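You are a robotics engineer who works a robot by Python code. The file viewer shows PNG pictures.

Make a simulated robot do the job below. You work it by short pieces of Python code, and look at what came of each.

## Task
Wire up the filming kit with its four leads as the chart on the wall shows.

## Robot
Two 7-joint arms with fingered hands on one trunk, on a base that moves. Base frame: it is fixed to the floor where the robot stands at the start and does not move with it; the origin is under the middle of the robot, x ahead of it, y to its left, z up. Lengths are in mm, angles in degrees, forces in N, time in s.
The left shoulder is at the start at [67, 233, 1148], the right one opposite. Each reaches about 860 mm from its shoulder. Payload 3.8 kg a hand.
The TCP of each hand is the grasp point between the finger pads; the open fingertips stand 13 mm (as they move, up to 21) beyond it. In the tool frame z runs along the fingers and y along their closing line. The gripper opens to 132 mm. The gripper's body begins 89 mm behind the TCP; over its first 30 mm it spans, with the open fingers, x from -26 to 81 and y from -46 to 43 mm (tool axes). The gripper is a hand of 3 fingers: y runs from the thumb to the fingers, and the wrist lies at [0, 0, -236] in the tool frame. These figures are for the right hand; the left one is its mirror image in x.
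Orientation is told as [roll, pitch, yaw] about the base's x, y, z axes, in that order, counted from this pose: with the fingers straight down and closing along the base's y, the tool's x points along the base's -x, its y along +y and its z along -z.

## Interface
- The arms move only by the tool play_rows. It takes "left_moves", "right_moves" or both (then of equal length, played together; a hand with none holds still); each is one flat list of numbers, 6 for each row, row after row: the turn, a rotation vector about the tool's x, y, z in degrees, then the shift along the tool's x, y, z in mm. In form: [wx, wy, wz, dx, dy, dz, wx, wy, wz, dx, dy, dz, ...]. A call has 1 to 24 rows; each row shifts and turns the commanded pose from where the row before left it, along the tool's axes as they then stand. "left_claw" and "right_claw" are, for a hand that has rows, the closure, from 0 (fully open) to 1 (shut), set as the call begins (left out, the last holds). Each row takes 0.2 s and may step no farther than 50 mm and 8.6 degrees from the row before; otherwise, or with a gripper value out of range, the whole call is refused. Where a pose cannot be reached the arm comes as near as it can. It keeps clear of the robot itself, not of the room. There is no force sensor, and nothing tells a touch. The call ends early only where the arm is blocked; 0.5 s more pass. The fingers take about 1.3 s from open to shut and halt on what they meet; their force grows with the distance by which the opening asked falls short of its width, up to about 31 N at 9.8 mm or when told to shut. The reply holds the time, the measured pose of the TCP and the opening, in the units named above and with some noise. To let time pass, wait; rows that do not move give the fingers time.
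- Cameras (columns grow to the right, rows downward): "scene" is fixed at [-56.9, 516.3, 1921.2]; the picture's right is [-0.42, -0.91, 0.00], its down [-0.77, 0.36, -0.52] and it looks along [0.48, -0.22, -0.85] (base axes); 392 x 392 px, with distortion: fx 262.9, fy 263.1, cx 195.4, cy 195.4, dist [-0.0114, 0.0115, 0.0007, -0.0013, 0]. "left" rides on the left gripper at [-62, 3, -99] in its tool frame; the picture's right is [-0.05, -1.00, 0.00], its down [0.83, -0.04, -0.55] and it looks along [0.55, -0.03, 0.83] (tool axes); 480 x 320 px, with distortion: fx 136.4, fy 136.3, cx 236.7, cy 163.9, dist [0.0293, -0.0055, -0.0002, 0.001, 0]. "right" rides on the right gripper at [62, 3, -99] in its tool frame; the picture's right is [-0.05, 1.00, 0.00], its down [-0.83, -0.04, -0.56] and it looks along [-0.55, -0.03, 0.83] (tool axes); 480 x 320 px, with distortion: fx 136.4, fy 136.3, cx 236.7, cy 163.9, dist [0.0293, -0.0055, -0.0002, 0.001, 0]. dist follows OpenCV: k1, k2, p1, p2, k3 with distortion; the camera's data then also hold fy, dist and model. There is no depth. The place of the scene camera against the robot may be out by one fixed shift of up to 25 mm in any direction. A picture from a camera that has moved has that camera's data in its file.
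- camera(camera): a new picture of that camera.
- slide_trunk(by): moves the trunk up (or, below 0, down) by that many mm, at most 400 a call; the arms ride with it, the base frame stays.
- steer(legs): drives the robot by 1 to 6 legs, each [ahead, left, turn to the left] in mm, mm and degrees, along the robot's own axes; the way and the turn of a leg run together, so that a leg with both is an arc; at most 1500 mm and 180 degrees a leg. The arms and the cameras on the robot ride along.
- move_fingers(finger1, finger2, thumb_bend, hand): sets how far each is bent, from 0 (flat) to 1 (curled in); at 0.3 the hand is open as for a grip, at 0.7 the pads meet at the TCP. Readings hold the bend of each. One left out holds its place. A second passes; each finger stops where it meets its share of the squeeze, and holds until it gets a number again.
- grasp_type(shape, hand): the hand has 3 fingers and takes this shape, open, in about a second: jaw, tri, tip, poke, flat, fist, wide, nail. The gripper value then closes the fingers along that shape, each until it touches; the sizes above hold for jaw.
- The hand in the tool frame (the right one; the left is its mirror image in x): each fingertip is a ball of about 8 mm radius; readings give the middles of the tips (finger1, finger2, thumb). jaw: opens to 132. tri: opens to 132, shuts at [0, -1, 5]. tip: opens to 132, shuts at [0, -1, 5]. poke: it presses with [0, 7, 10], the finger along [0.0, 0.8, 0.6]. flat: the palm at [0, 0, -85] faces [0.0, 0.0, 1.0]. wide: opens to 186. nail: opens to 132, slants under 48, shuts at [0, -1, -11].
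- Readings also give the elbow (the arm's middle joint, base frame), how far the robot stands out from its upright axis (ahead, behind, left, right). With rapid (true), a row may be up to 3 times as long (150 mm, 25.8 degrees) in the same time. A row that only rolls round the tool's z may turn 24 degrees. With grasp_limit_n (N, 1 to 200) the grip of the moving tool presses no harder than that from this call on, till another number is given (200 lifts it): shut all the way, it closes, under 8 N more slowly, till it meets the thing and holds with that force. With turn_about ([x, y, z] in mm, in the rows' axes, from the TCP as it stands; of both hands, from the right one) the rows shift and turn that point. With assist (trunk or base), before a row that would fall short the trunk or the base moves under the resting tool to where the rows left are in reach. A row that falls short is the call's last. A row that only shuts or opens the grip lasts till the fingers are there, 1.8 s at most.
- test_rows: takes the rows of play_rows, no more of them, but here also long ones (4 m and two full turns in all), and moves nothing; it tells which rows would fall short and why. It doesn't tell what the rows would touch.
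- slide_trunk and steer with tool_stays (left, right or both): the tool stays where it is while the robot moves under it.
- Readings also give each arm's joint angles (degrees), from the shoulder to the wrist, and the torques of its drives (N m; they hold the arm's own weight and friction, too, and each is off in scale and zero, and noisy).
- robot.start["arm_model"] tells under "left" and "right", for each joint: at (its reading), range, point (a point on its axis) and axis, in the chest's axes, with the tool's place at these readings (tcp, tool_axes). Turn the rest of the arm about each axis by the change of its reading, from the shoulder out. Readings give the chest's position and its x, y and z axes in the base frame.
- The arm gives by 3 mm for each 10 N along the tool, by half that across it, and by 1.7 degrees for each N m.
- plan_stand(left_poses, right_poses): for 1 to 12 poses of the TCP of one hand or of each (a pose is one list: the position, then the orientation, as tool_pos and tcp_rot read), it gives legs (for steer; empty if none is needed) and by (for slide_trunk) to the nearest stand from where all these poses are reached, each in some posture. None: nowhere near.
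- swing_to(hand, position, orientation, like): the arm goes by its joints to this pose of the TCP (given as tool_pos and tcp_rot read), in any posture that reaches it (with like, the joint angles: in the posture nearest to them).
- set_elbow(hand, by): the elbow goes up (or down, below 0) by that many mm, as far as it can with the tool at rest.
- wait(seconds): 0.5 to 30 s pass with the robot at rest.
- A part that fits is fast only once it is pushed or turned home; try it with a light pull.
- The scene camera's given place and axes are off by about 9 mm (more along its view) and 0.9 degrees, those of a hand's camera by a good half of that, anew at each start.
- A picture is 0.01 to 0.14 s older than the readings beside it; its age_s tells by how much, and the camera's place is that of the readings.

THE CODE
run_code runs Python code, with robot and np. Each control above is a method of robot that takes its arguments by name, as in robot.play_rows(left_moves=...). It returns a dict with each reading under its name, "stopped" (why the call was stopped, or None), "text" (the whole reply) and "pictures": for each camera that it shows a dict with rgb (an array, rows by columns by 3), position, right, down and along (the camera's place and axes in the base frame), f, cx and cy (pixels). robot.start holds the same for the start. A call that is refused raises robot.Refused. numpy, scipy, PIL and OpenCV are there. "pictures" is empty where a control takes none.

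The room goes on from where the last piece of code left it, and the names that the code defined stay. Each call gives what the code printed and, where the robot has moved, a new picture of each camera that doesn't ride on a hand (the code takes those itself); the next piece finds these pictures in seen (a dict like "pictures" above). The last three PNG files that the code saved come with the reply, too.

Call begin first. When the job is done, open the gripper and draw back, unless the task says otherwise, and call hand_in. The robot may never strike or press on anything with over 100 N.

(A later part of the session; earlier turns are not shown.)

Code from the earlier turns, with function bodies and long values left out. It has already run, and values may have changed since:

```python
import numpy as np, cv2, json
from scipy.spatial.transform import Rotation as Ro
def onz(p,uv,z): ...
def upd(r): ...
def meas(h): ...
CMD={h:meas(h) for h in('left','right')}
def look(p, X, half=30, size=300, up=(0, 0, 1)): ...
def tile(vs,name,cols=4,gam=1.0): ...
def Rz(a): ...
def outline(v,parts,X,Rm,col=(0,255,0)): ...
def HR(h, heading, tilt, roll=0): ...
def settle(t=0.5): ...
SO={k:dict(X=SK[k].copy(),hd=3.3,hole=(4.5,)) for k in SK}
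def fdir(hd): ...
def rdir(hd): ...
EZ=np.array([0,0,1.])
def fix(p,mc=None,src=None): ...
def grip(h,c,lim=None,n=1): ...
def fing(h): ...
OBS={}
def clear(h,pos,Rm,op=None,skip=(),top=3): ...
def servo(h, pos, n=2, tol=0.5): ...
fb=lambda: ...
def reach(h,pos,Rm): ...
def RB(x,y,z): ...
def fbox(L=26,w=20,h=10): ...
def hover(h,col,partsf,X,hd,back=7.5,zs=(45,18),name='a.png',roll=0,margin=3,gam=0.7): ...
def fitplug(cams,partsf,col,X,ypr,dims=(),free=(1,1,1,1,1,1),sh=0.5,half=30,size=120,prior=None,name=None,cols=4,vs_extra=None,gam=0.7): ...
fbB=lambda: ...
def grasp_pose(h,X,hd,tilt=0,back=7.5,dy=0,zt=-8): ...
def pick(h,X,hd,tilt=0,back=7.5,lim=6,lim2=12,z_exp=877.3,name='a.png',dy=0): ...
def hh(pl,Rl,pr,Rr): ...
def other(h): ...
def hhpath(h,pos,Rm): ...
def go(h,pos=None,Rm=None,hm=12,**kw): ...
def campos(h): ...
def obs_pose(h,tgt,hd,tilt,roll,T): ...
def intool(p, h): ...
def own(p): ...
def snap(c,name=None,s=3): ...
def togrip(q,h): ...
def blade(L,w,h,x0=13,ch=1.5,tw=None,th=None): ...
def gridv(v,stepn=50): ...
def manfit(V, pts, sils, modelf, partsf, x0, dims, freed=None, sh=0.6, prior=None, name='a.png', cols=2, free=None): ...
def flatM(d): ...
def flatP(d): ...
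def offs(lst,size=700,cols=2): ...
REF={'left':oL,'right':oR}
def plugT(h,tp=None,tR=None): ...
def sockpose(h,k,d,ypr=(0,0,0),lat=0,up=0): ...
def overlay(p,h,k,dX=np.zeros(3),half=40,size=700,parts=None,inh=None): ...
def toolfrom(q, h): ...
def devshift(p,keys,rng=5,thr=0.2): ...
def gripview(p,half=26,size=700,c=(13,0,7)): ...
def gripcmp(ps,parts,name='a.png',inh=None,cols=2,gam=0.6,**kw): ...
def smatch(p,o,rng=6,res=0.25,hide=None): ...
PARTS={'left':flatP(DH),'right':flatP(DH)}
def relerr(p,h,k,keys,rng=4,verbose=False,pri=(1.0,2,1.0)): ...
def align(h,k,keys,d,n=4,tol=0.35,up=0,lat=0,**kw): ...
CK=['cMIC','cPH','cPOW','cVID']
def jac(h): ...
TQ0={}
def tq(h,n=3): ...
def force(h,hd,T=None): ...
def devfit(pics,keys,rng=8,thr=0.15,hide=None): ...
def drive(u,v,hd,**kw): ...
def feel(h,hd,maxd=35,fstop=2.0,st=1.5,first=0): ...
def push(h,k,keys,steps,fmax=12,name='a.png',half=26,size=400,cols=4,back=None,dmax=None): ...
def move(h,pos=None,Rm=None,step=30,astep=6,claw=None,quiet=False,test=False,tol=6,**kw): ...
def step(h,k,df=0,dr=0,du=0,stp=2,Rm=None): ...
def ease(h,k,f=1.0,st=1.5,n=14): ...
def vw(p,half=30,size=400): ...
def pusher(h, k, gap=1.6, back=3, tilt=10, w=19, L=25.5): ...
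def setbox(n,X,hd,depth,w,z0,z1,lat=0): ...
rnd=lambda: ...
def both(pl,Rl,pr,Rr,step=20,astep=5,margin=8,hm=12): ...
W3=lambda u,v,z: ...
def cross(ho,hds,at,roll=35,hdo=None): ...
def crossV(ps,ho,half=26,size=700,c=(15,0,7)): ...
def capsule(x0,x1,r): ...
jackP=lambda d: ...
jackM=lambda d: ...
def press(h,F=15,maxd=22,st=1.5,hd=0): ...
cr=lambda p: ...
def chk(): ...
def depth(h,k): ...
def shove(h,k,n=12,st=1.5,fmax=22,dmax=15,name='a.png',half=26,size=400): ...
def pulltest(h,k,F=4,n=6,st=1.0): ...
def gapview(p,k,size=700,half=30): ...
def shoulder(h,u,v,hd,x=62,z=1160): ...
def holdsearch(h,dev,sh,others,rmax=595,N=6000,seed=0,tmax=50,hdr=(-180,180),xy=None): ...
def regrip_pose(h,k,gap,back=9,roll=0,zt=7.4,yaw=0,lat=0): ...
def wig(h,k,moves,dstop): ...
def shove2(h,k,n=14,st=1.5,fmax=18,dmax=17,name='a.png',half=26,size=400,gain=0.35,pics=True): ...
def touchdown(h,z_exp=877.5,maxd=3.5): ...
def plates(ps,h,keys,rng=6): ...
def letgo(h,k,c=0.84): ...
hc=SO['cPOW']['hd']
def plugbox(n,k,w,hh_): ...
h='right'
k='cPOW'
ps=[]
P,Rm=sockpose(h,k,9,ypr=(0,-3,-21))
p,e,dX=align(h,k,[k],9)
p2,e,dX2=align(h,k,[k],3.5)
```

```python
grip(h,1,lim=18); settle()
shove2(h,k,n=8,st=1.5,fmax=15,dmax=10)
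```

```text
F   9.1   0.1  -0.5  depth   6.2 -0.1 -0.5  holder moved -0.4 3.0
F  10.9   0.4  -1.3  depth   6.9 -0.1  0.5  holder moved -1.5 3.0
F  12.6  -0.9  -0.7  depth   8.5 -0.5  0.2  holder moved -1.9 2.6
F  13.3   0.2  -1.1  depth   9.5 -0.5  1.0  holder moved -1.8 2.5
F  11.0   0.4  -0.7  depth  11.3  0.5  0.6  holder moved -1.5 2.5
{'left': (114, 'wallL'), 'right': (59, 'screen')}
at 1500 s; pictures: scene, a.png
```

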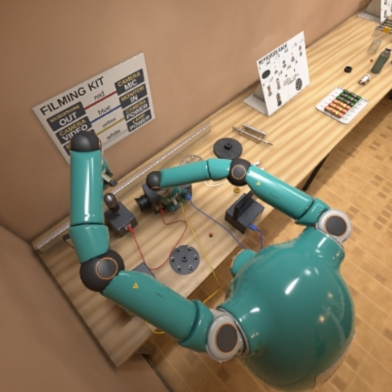

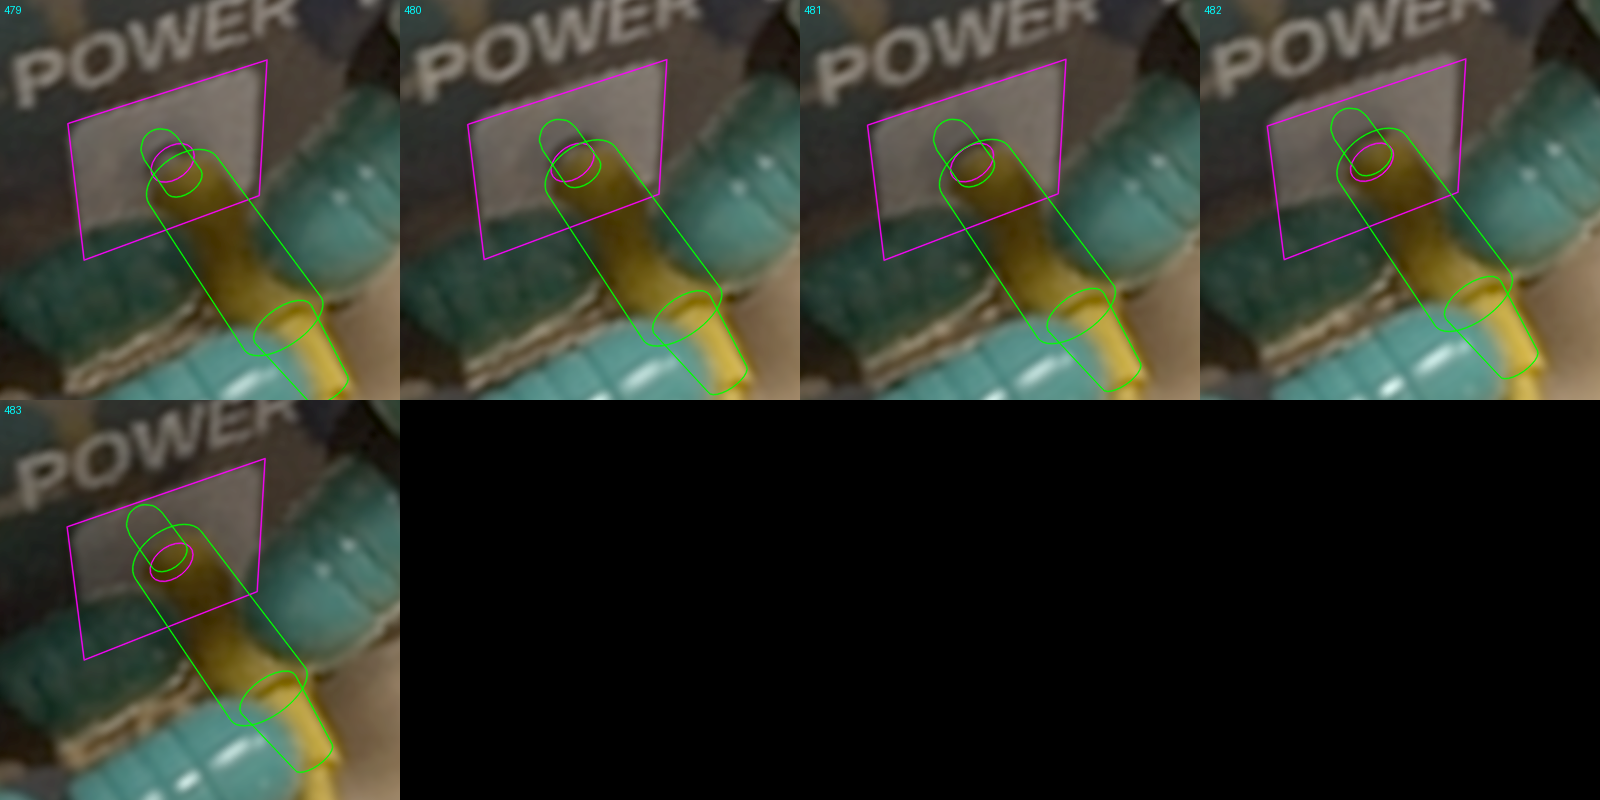

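```python
shove2(h,k,n=4,st=1.2,fmax=14.5,dmax=13.3)
ease(h,k,1.0,1.5); b=pulltest(h,k)
a=letgo(h,k)
go(h,CMD[h][0]-30*fdir(hc)+[0,0,60],HR(h,hc,0,-5),quiet=True,margin=3); print(chk())
Pv=(SO['cPOW']['X']+SO['cVID']['X'])/2-24*fdir(hc)+70*rdir(hc)+[0,0,55]; Rv=HR(h,hc-90,0); print(clear(h,Pv,Rv))
go(h,Pv-40*fdir(hc)+[0,0,40],Rv,quiet=True); print(chk()); go(h,Pv,Rv,quiet=True,margin=3,step=12); settle(); p=snap(h); print(chk())
tile([gapview(p,'cPOW'),gapview(p,'cVID')],'b.png',2,gam=0.7)
```

```text
F  12.3  -0.3  -0.8  depth  12.6  0.2  0.4  holder moved -0.2 2.5
F  11.7  -0.7  -0.4  depth  13.1  0.0  1.5  holder moved -0.2 2.5
F  11.8  -1.2  -1.0  depth  13.4  0.5  1.1  holder moved -0.5 2.7
{'left': (114, 'wallL'), 'right': (57, 'screen')}
ease [(10.1, -16.9), (6.6, -16.9), (4.5, -17.0), (1.6, -17.2), (-2.8, -17.4)]
pull [(-4.8, 12.9)]
back [(-1.9, 13.0), (2.0, 13.0), (4.6, 13.2), (9.4, 14.0)]
ease [(7.8, -16.3), (3.1, -16.4), (2.3, -16.4), (-0.5, -16.6)]
right nail open 21.7 bend [0.69, 0.69, 0.53] tips [[11.4, 17.9, -11.0], [-12.5, 19.1, -11.1], [-0.4, -19.6, -11.5]]
{'left': (114, 'wallL'), 'right': (123, 'screen')}
[(-2.7, 'eyep'), (5.5, 'camhandle'), (8.6, 'cam')]
{'left': (114, 'wallL'), 'right': (167, 'screen')}
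Traceback (most recent call last):
  File "code201", line 6, in <module>
    go(h,Pv-40*fdir(hc)+[0,0,40],Rv,quiet=True); print(chk()); go(h,Pv,Rv,quiet=True,margin=3,step=12); settle(); p=snap(h); print(chk())
                                                               ~~^^^^^^^^^^^^^^^^^^^^^^^^^^^^^^^^^^^^^
  File "code69", line 17, in go
    return _go(h,pos,Rm,**kw)
  File "code36", line 29, in go
    if c[0][0]<margin: raise RuntimeError('too near: %s'%c)
                       ^^^^^^^^^^^^^^^^^^^^^^^^^^^^^^^^^^^^
RuntimeError: too near: [(-2.7, 'eyep'), (5.5, 'camhandle'), (8.6, 'cam')]
at 1517 s; pictures: scene, a.png
```

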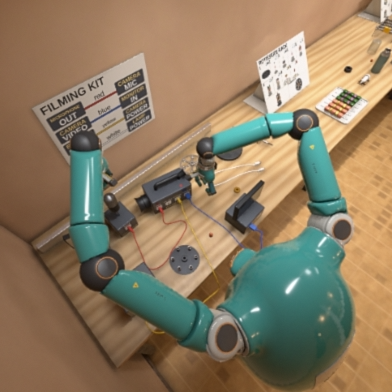

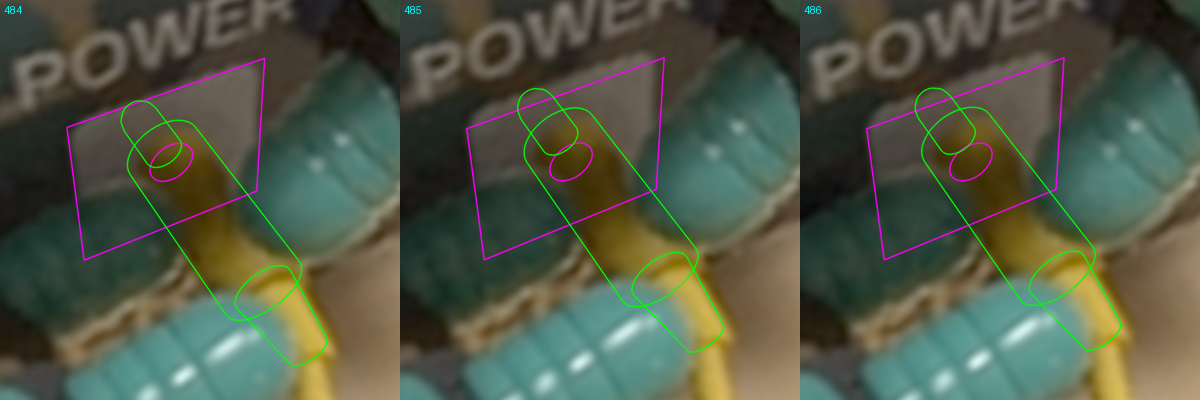

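```python
for kk in CK: SO[kk]['X']=SO[kk]['X']+2*fdir(hc)
Pv=(SO['cPOW']['X']+SO['cVID']['X'])/2-36*fdir(hc)+70*rdir(hc)+[0,0,55]; print(clear(h,Pv,Rv))
go(h,Pv,Rv,quiet=True,margin=3,step=12); settle(); p=snap(h); print(chk())
tile([gapview(p,'cPOW'),gapview(p,'cVID')],'b.png',2,gam=0.7)
```

```text
[(7.3, 'eyep'), (8.7, 'cam'), (15.2, 'camhandle')]
{'left': (114, 'wallL'), 'right': (148, 'eyep')}
at 1519 s; pictures: scene, b.png
```

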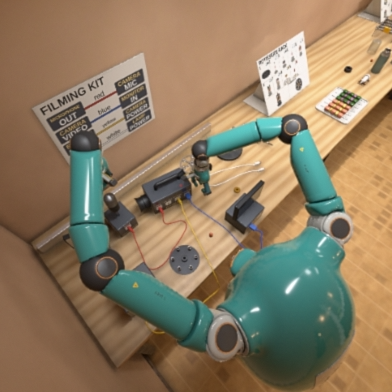

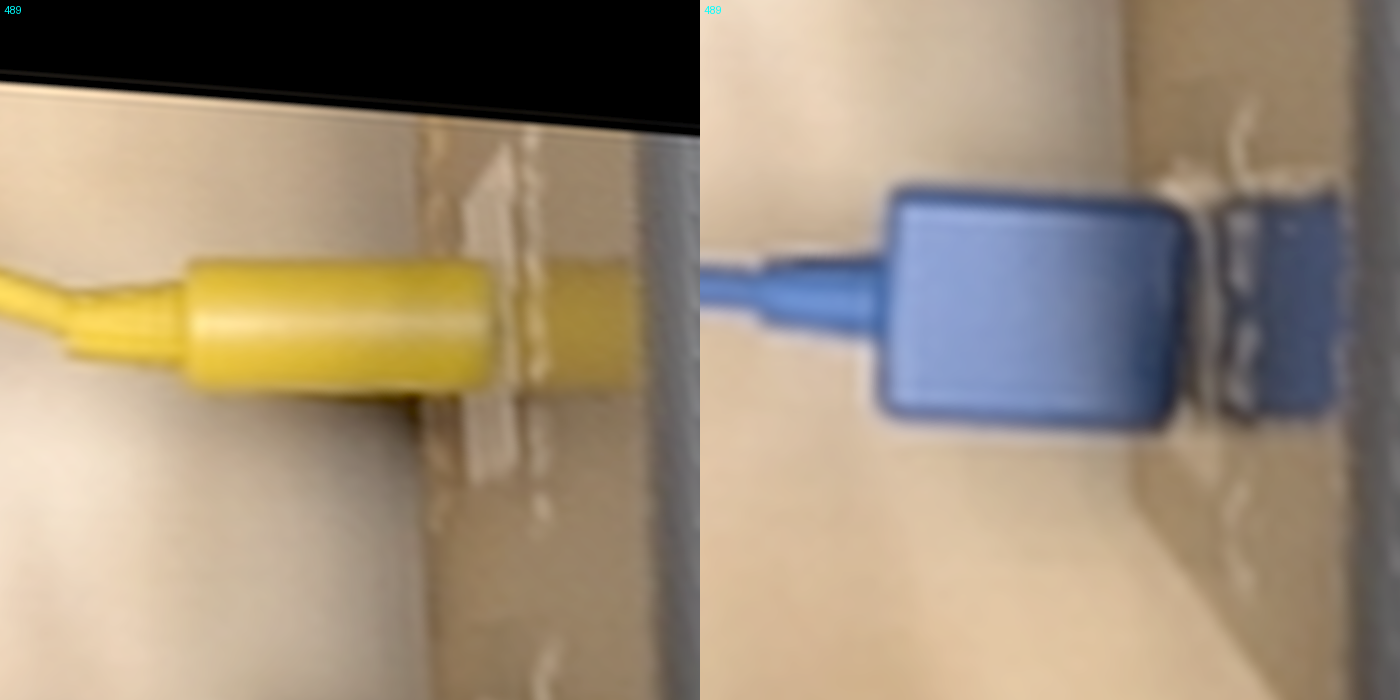

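```python
REFVID=p; PvV,RvV=Pv,Rv
for n_ in('cam','camhandle','eyep','button','lens','pVID','pMIC'): OBS[n_]['c']=OBS[n_]['c']+2*fdir(hc)
plugbox('pPOW','cPOW',11,11)
go(h,Pv-30*fdir(hc)+40*rdir(hc)+[0,0,120],Rv,quiet=True,margin=3)
upd(robot.grasp_type(shape='jaw',hand='right')); grip('right',0.97)
def pusherJ(h,k,gap=1.3,back=3,tilt=8,w=19,L=25.5):
    hd=SO[k]['hd']; s=1 if h=='right' else -1; Rg=HR(h,hd,tilt)
    lat=-s*((w/2+8)-11)/2
    B=SO[k]['X']-(gap+L+7.6+back)*fdir(hd)+lat*rdir(hd)
    return B-Rg@np.array([0,0,4.5]),Rg
G,Rg=pusherJ('left','cVID'); print(clear('left',G,Rg,op=28,top=4),clear('left',G+4*fdir(hc),Rg,op=12,top=4))
res=holdsearch('right','cam',shoulder('right',57,199,15),[(G+4*fdir(hc),Rg),(G+[0,0,40],Rg)],N=8000,xy=((20,44),(-80,-20)),tmax=30)
```

```text
[(0.3, 'pVID'), (1.1, 'pPOW'), (18.0, 'cam'), (36.0, 'bench')] [(-7.7, 'pVID'), (6.8, 'pPOW'), (14.0, 'cam'), (36.0, 'bench')]
9.2 (16.3, 'eyep') 66.8 [ 42. -51.] 263 25 -157 570
9.0 (14.6, 'camhandle') 50.0 [ 43. -73.] 220 9 -159 587
8.9 (13.7, 'camhandle') 26.3 [ 42. -53.] 203 10 7 587
7.5 (12.5, 'eyep') 34.6 [ 44. -70.] 223 6 -5 595
7.4 (12.2, 'camhandle') 32.6 [ 40. -63.] 233 7 13 594
7.1 (12.9, 'camhandle') 19.0 [ 44. -61.] 201 13 5 568
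at 1527 s; pictures: scene
```

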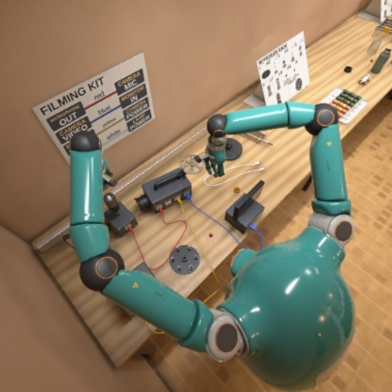

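```python
def holdpose(h,dev,a,az,t,hd,top):
    b=OBS[dev]; C=b['c']+b['R']@np.r_[a,0]; C[2]=top+8
    Rh=Ro.from_rotvec(np.radians(t)*np.cross(EZ,fdir(az))).as_matrix()@HR(h,hd,0)
    T=np.array([[12,9.5,5],[-12,9.5,5],[0,-10,4.]])@Rh.T; Ph=C-T[np.argmin(T[:,2])]
    print('tips on top',((Ph+T-b['c'])@b['R']).round(),clear(h,Ph,Rh,op=3)); return Ph,Rh
Ph,Rh=holdpose('right','cam',(40,-62),220,10,5,981); print(hh(G+4*fdir(hc),Rg,Ph,Rh))
go('right',[600,260,1110],Rh,quiet=True); print(chk())
go('right',Ph+[0,0,60],Rh,step=15,margin=2,quiet=True); servo('right',Ph+[0,0,60]); go('right',CMD['right'][0]-[0,0,53],step=6,margin=2,quiet=True); servo('right',Ph+[0,0,7])
grip('right',0.97,lim=30)
press('right',14); print(force('right',hc),chk()); a=snap('right','b.png',2)
h='left'; k='cVID'
go(h,[450,480,1150],HR(h,10,8),quiet=True); grip(h,0.79)
go(h,G-30*fdir(hc)+[0,30,90],Rg,quiet=True); print(chk()); settle(); p1=snap(h)
go(h,G+[0,0,35],Rg,quiet=True,step=12,hm=5); servo(h,G+[0,0,35]); settle(); p2=snap(h); print(chk())
def plugov(p,k,gap,half=40,size=700,parts=None): return outline(overlay(p,p['cam'],k,half=half,size=size),parts or fbB(),SO[k]['X']-(12.75+gap)*fdir(SO[k]['hd']),Rz(SO[k]['hd']))
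tile([plugov(p,k,1.3) for p in(p1,p2)],'a.png',2)
```

```text
tips on top [[ 40. -62.  60.]
 [ 64. -62.  63.]
 [ 52. -82.  60.]] [(0.8, 'cam'), (14.0, 'camhandle'), (15.8, 'eyep')]
26.093085766953465
{'left': (114, 'wallL'), 'right': (144, 'screen')}
[(999.5, 1000.1, -0.6), (998.0, 998.8, -0.8), (996.5, 997.2, -0.3), (995.0, 996.7, -1.4), (993.5, 995.5, -6.1), (992.0, 995.2, -7.6), (990.5, 995.8, -8.9), (989.0, 995.8, -9.6), (987.5, 996.1, -12.4), (986.0, 996.4, -16.9)]
right jaw open 3.4 bend [0.69, 0.69, 0.69] tips [[12.0, 9.7, 5.5], [-11.6, 9.8, 5.2], [0.3, -10.6, 3.7]]
[  2.46  -4.56 -16.95] {'left': (114, 'wallL'), 'right': (89, 'screen')}
{'left': (187, 'bathandle'), 'right': (89, 'screen')}
{'left': (151, 'eyep'), 'right': (89, 'screen')}
at 1551 s; pictures: scene, b.png, a.png
```

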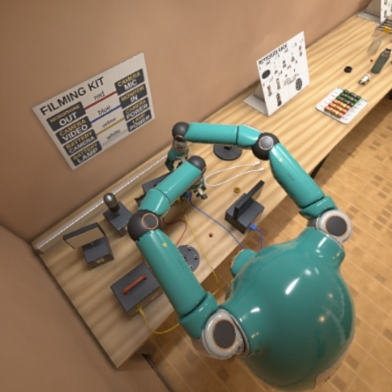

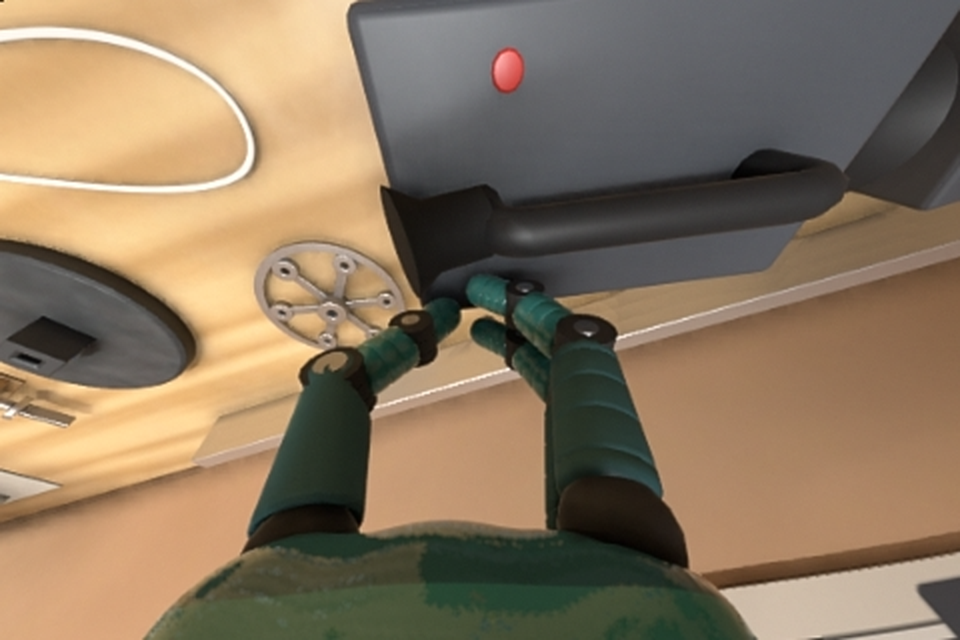

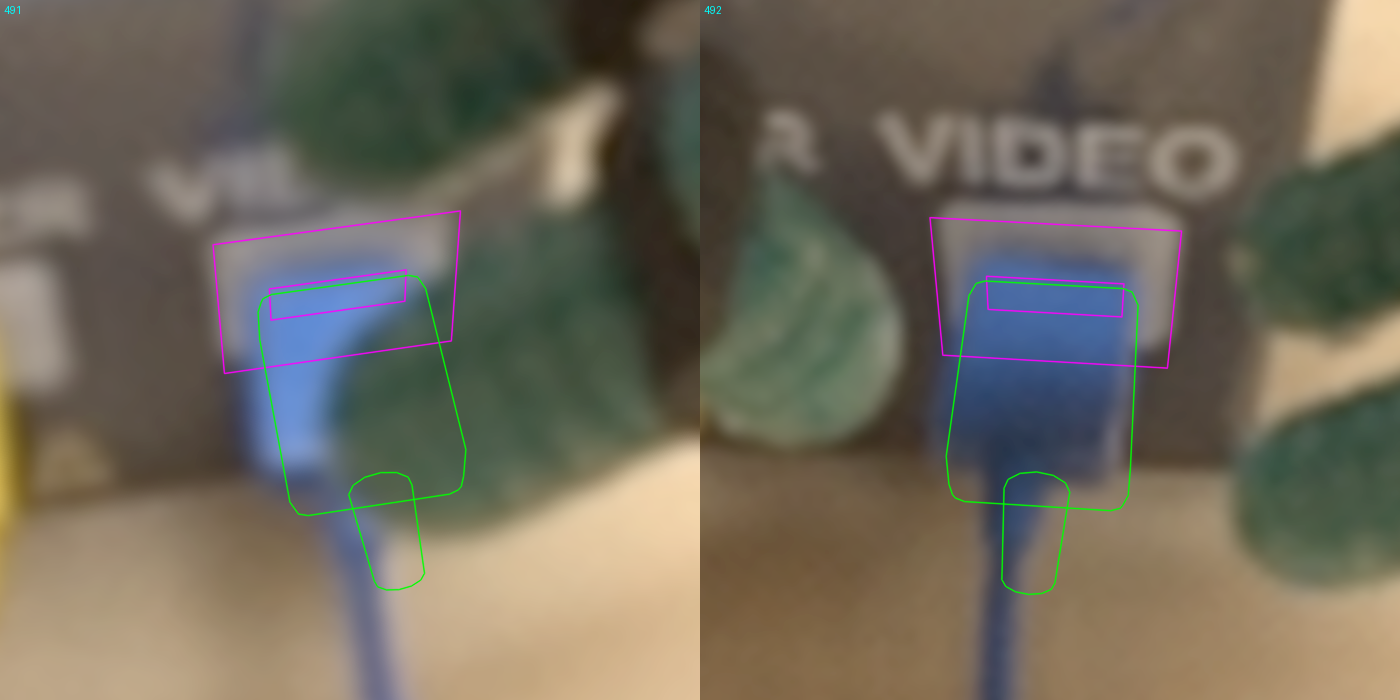

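```python
def relocate(p,k,keys,hide,z=924.4):
    q=fix(p); m=smatch(q,SO[k],8,hide=hide); print(m)
    Xn=onz(q,m[0],z); d=Xn-SO[k]['X']
    for kk in keys: SO[kk]['X']=SO[kk]['X']+d
    print('moved',d@fdir(SO[k]['hd']),d@rdir(SO[k]['hd']),d[2]); return d
hide=[SO[k]['X']-11*fdir(hc)-1*rdir(hc)+W@Rz(hc-4).T for W in fbB()]
d=relocate(p2,k,CK,hide)
G,Rg=pusherJ('left','cVID')
move(h,CMD[h][0]+(G+[0,0,20]-meas(h)[0]),step=5,quiet=True); servo(h,G+[0,0,20]); move(h,CMD[h][0]-[0,0,20],step=4,quiet=True); servo(h,G); settle()
TQ0[h]=tq(h); vs=[plugov(snap(h),k,1.3,34,530)]
grip(h,0.86,lim=20); settle(); vs.append(plugov(snap(h),k,1.3,34,530)); fing(h)
grip(h,0.895); settle(); vs.append(plugov(snap(h),k,1.3,34,530)); fing(h); print(force(h,hc),chk())
tile(vs,'a.png',3)
```

```text
(array([237.44, 161.53]), 0.12753349542617798, 0.6130857648099027, (np.float64(0.3697163313627243), np.float64(3.0347149446606636)))
moved 3.313001011996977 0.15526927079183833 -0.7666975750162237
left jaw open 18.9 bend [0.65, 0.64, 0.64] tips [[-12.0, 16.5, 5.4], [12.0, 16.6, 5.9], [-0.4, -18.2, 3.5]]
left jaw open 14.1 bend [0.68, 0.67, 0.66] tips [[-11.6, 12.6, 4.4], [12.6, 12.9, 5.0], [0.1, -14.1, 2.6]]
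[-0.38 -0.84  0.78] {'left': (118, 'eyep'), 'right': (89, 'screen')}
at 1560 s; pictures: scene, a.png
```

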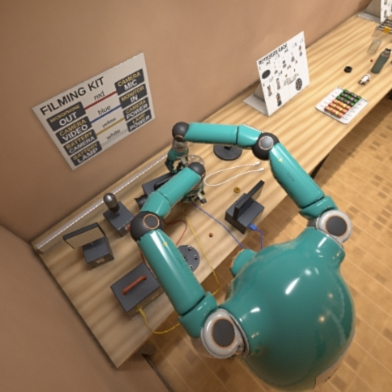

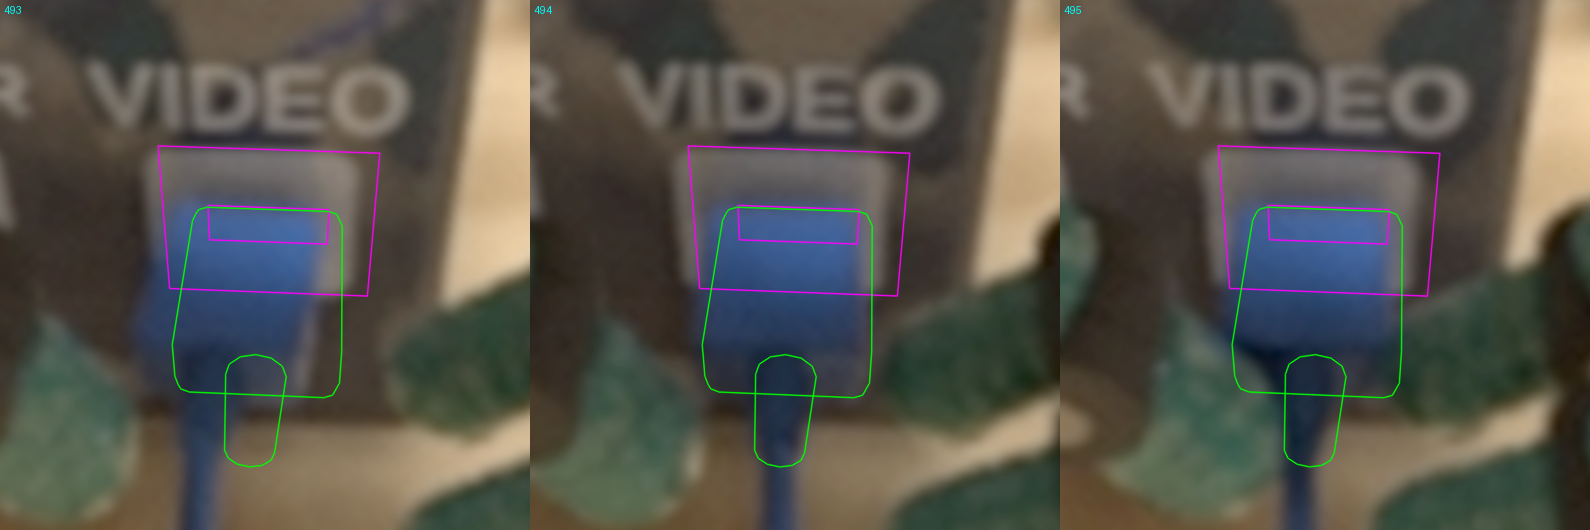

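```python
step(h,k,0,-0.8); vs=[]; log=[]; pr0=meas('right')[0]
for i in range(14):
    step(h,k,1.5); Fz=force(h,hc); m=meas(h)[0]
    log.append((round(float(Fz[0]),1),round(float(Fz[1]),1),round(float((m-G)@fdir(hc)),1),round(float((meas('right')[0]-pr0)@fdir(hc)),1)))
    if i%2==1 or Fz[0]>16: vs.append(plugov(snap(h),k,1.3,34,400))
    if Fz[0]>16 or (m-G)@fdir(hc)>9: break
print(log); fing(h)
ease(h,k,1.0,2); step(h,k,-2); vs.append(plugov(snap(h),k,1.3,34,400)); tile(vs,'a.png',4)
grip(h,0.8); move(h,CMD[h][0]-3*fdir(hc)+[0,0,35],step=5,quiet=True); go(h,CMD[h][0]-30*fdir(hc)+[0,60,110],quiet=True,margin=3,hm=5); go(h,[480,540,1170],HR(h,20,10),quiet=True); print(chk())
move('right',CMD['right'][0]+[0,0,14],step=3,quiet=True,tol=25); move('right',CMD['right'][0]+[0,0,80],step=15,quiet=True)
go('right',PvV+[0,0,130],RvV,quiet=True); go('right',PvV+3*fdir(hc)+8*rdir(hc),RvV,quiet=True,margin=3,step=15); settle(); p=snap('right'); print(chk())
tile([gapview(REFVID,'cVID'),gapview(p,'cVID')],'b.png',2,gam=0.7)
```

```text
[(1.1, -0.1, 1.9, 0.0), (2.0, 0.3, 2.4, 0.0), (4.6, 0.8, 4.2, -0.1), (6.9, 1.5, 5.1, -0.1), (8.6, 1.0, 5.4, 0.0), (10.6, 1.4, 5.7, -0.1), (13.9, 1.9, 6.1, -0.1), (17.9, 2.5, 6.1, -0.2)]
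left jaw open 14.3 bend [0.66, 0.66, 0.65] tips [[-12.3, 15.4, 4.6], [12.0, 15.1, 6.4], [-0.2, -16.6, 4.2]]
ease [(14.4, -32.2), (11.6, -32.5), (6.6, -33.6), (4.0, -33.8), (2.1, -34.9), (-0.2, -36.7)]
{'left': (96, 'wallL'), 'right': (89, 'screen')}
{'left': (95, 'wallL'), 'right': (145, 'screen')}
at 1585 s; pictures: scene, a.png, b.png
```

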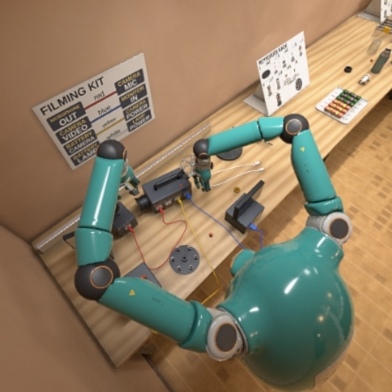

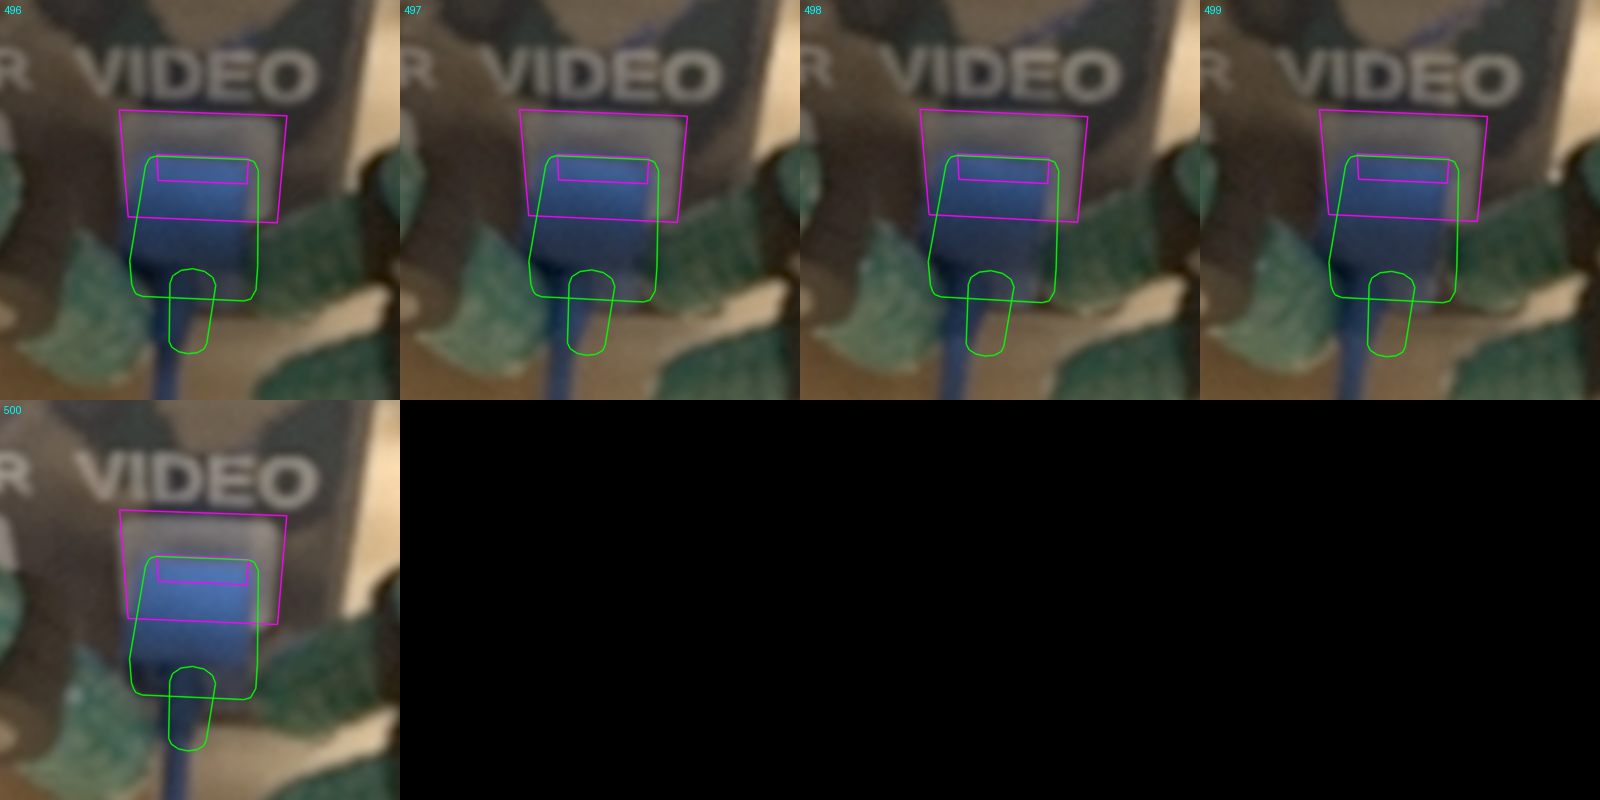

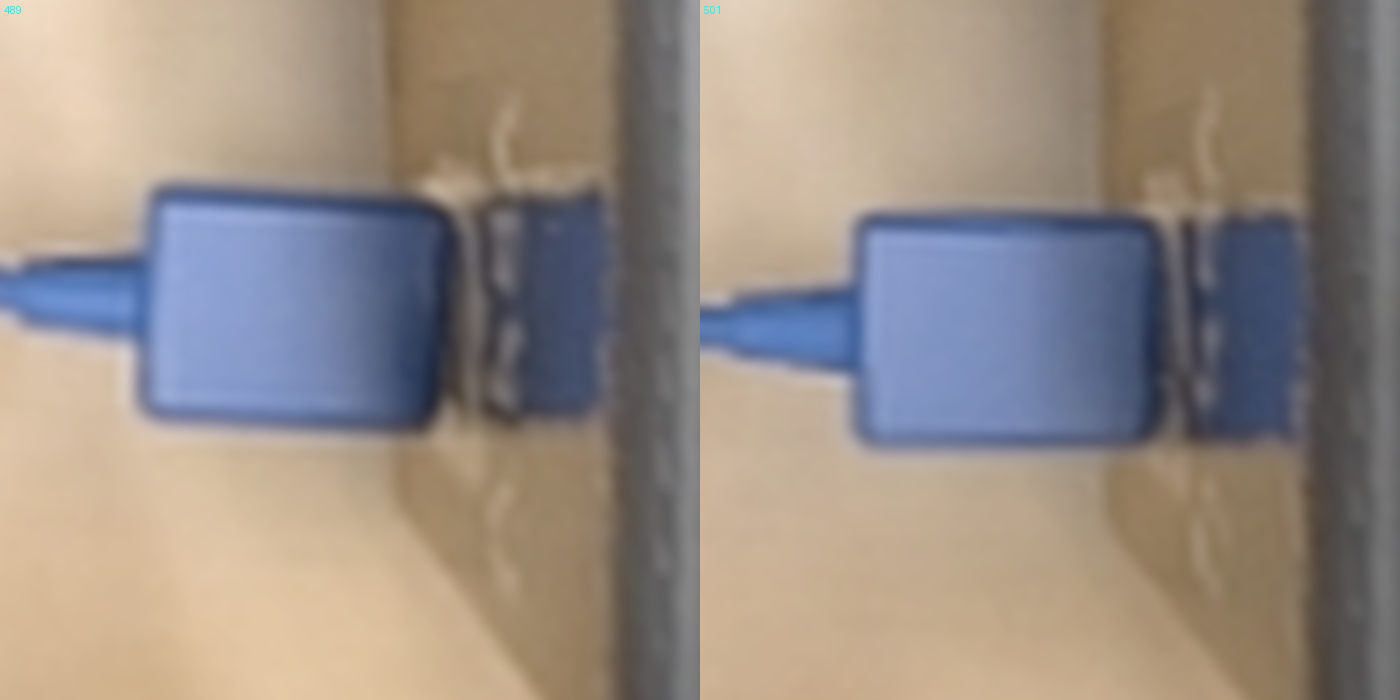

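```python
for n_ in('cam','camhandle','eyep','button','lens','pVID','pMIC','pPOW'): OBS[n_]['c']=OBS[n_]['c']+2*fdir(hc)
go('right',CMD['right'][0]+[-30,-20,170],quiet=True,margin=3); go('right',[470,220,1180],HR('right',15,0),quiet=True); print(chk())
go('left',[500,520,1190],HR('left',20,10),quiet=True); print(chk())
drive(-60,130,15)
both(RB(380,120,1200),HR('left',20,0),RB(380,-150,1200),HR('right',20,0)); print(chk())
drive(-130,60,15); drive(-130,-280,15); drive(-50,-280,12)
h='right'; grip(h,0.45); WP=[]
for ps_,hd_ in (((560,-130,1020),(-70,0)),((590,-130,960),(-90,0)),((520,-130,960),(-90,0)),((540,-150,950),(10,0,0)),((620,-100,955),(10,0))):
    try: go(h,ps_,HR(h,*hd_),quiet=True,margin=5); settle(); WP.append(snap(h))
    except RuntimeError as e: print(ps_,str(e)[:300])
print(chk())
tile([look(fix(p),[558,-98,886],45,530) for p in WP],'a.png',3,gam=1.3)
```

```text
{'left': (98, 'wallL'), 'right': (176, 'screen')}
{'left': (128, 'wallL'), 'right': (176, 'screen')}
drive None [-103.2  100.2   14.6] uv [-62.71 129.45] arms (195, 'wallL') (259, 'screen')
{'left': (153, 'wallL'), 'right': (299, 'screen')}
drive None [-141.9   13.5   15. ] uv [-128.73   61.22] arms (222, 'wallL') (329, 'screen')
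drive None [ -25.  -305.4   14.8] uv [-127.95 -278.43] arms (277, 'screen') (421, 'bench')
drive None [  46.7 -282.6   12.1] uv [ -52.77 -281.53] arms (215, 'screen') (369, 'sign')
{'left': (217, 'screen'), 'right': (213, 'disc2')}
at 1618 s; pictures: scene, a.png
```

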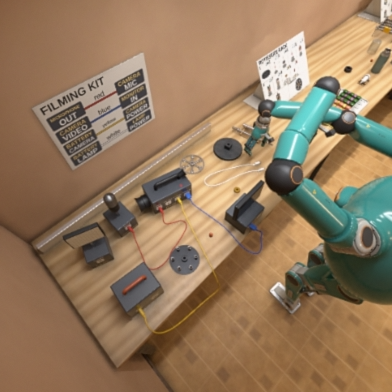

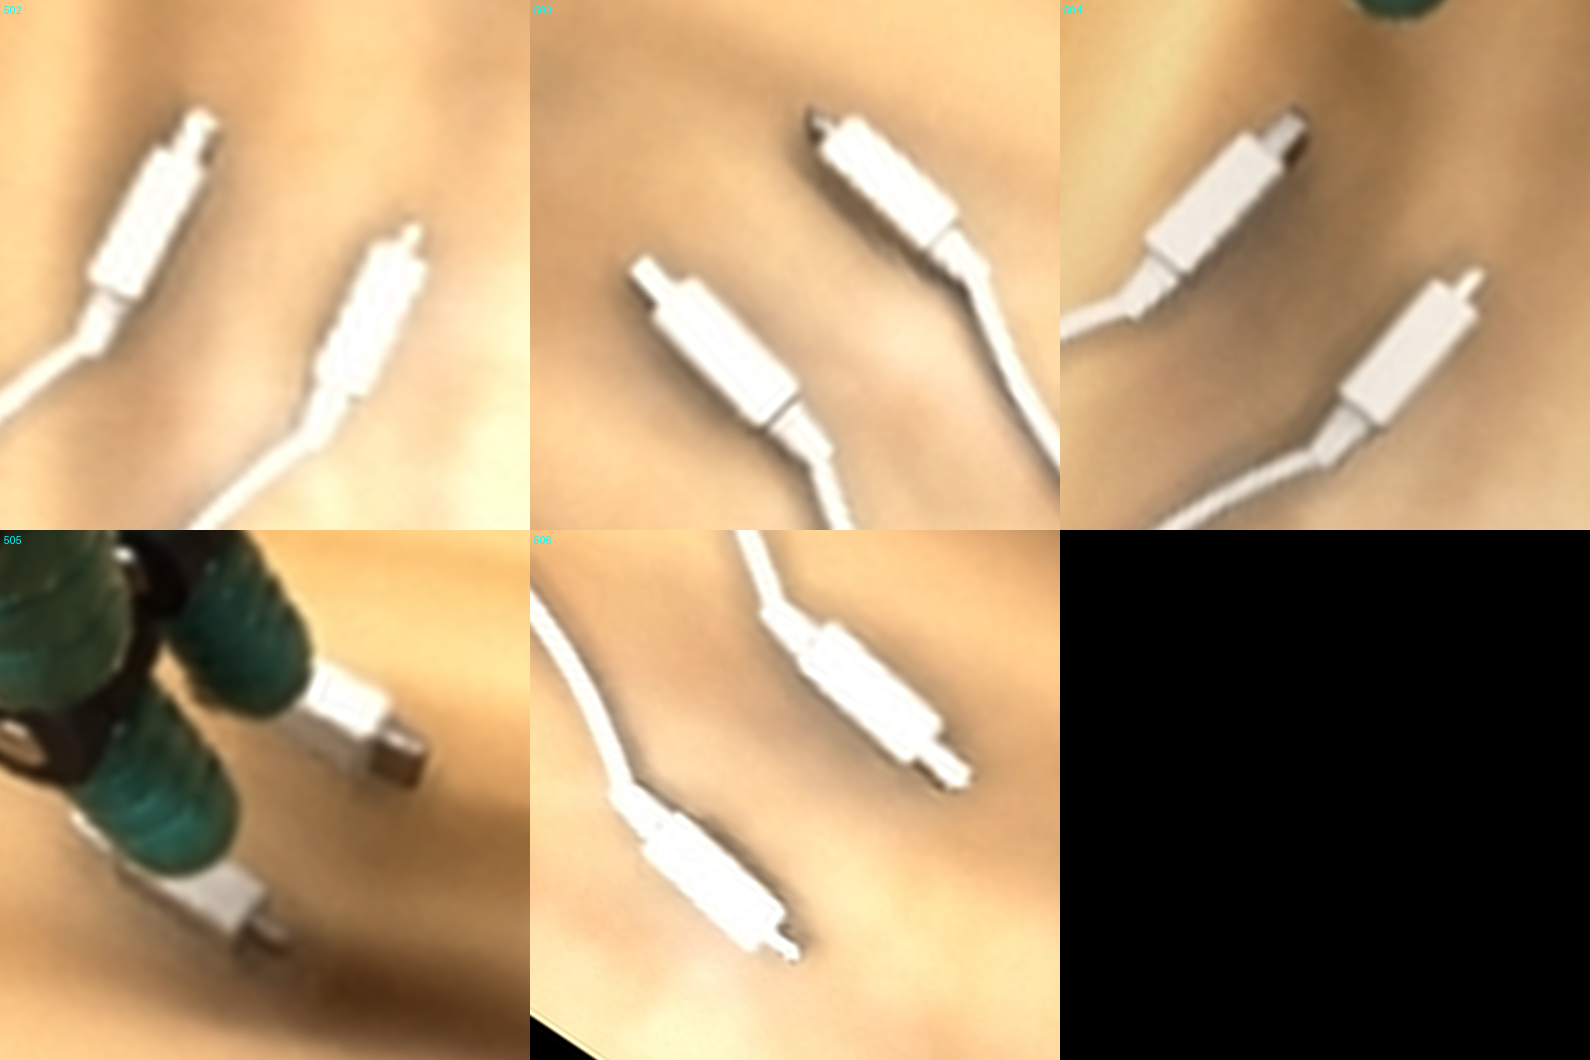

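```python
WP2=[]
for ps_,hd_ in (((560,-97,925),(10,25)),((505,-97,925),(10,25))):
    try: go(h,np.array(ps_)+[0,0,25],HR(h,*hd_),quiet=True,margin=5); go(h,ps_,HR(h,*hd_),quiet=True,margin=5); settle(); WP2.append(snap(h))
    except RuntimeError as e: print(ps_,str(e)[:300])
go(h,CMD[h][0]+[0,0,40],quiet=True)
cams=[fix(p) for p in WP[1:3]+WP[4:]+WP2]
A=fitplug(cams,fbox,'white',[578.3,-95.3,887],[-90,0,0],dims=(26,10,16),free=(1,1,1,1,0,0),name='a.png',cols=3,gam=1.3); print(A[:3])
C_=fitplug(cams,fbox,'white',[537.8,-95.8,885],[-90,0,0],dims=(26,10,12),free=(1,1,1,1,0,0),name='b.png',cols=3,gam=1.3); print(C_[:3])
```

```text
(560, -97, 925) hands too near 9.0
(505, -97, 925) hands too near -22.7
(array([578.22, -95.25, 891.2 ]), array([-93.51,   0.  ,   0.  ]), array([33.68, 10.17,  4.53]))
(array([537.83, -94.  , 888.98]), array([-96.07,   0.  ,   0.  ]), array([32.71, 10.39,  3.49]))
at 1619 s; pictures: scene, a.png, b.png
```

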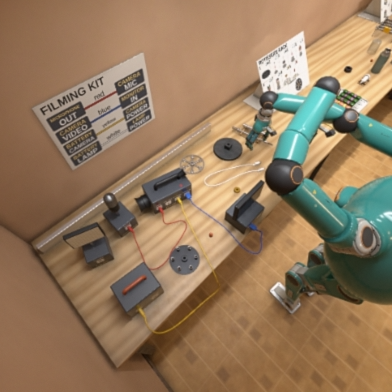

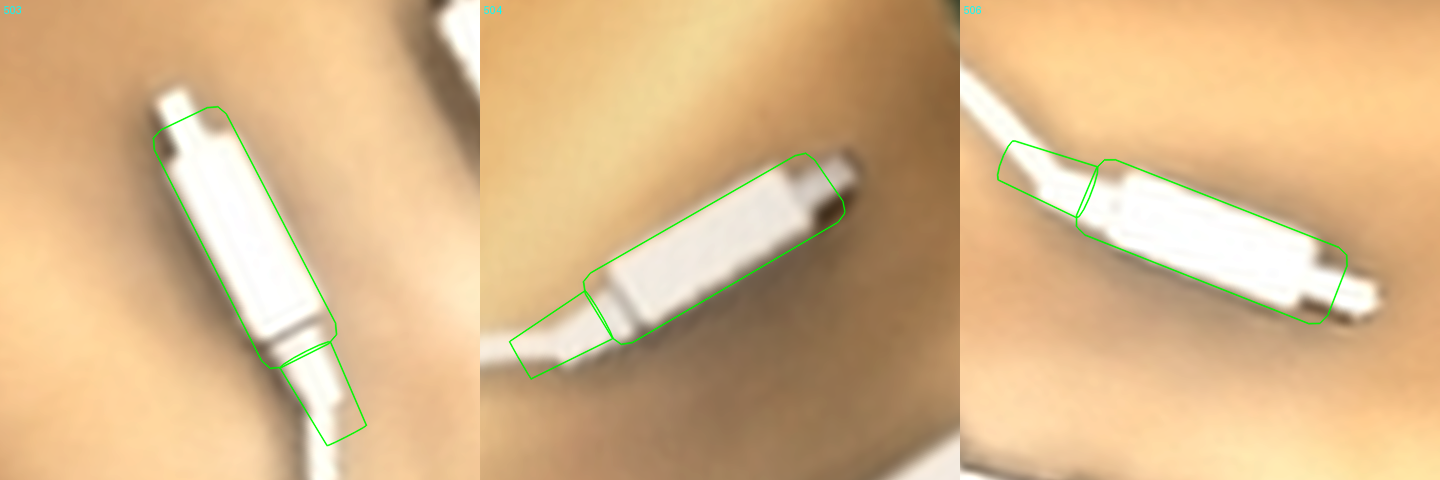

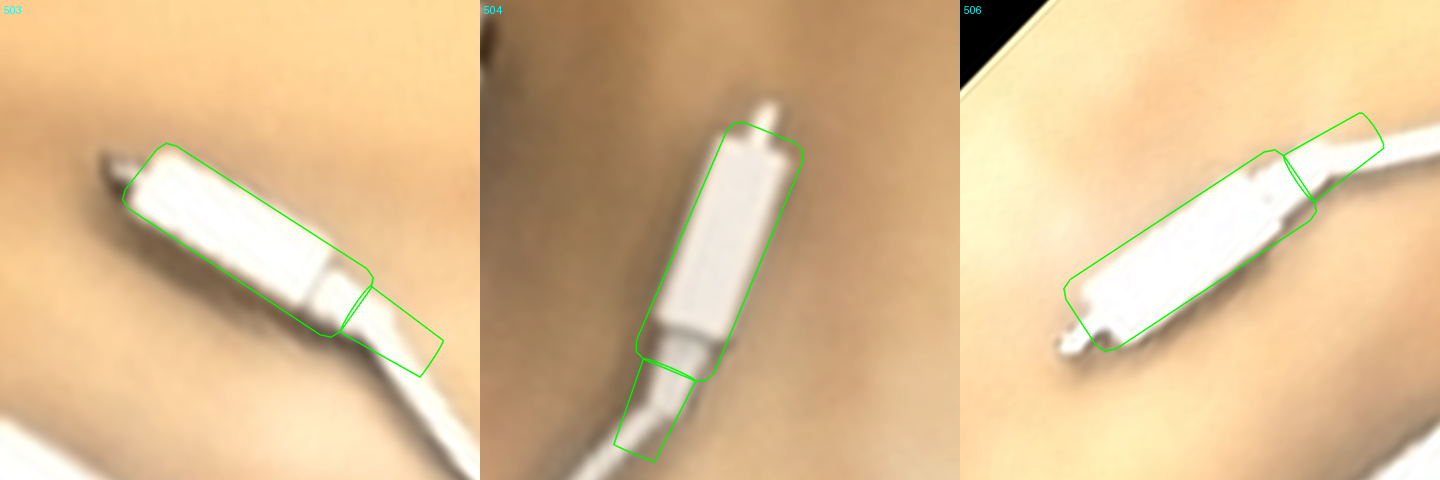

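```python
go('left',RB(290,260,1200),HR('left',12,0),quiet=True); print(chk())
WP2=[]
for ps_,hd_ in (((570,-97,925),(0,25)),((520,-97,920),(0,30))):
    try: go(h,np.array(ps_)+[0,0,35],HR(h,*hd_),quiet=True,margin=5); go(h,ps_,HR(h,*hd_),quiet=True,margin=5); settle(); WP2.append(snap(h)); print(fix(WP2[-1])['position'])
    except RuntimeError as e: print(ps_,str(e)[:300])
go(h,CMD[h][0]+[0,0,50],quiet=True)
XA=np.array([578.3,-95.3,887]); XC=np.array([537.8,-95.8,885])
VA=[look(fix(p),XA,28,560) for p in [WP[2]]+WP2]; VC=[look(fix(p),XC,28,560) for p in [WP[2]]+WP2]
tile(VA+VC,'a.png',3,gam=1.3)
```

```text
{'left': (229, 'screen'), 'right': (243, 'sign')}
[460.02 -91.62 992.89]
[405.76 -90.42 979.45]
at 1627 s; pictures: scene, a.png
```

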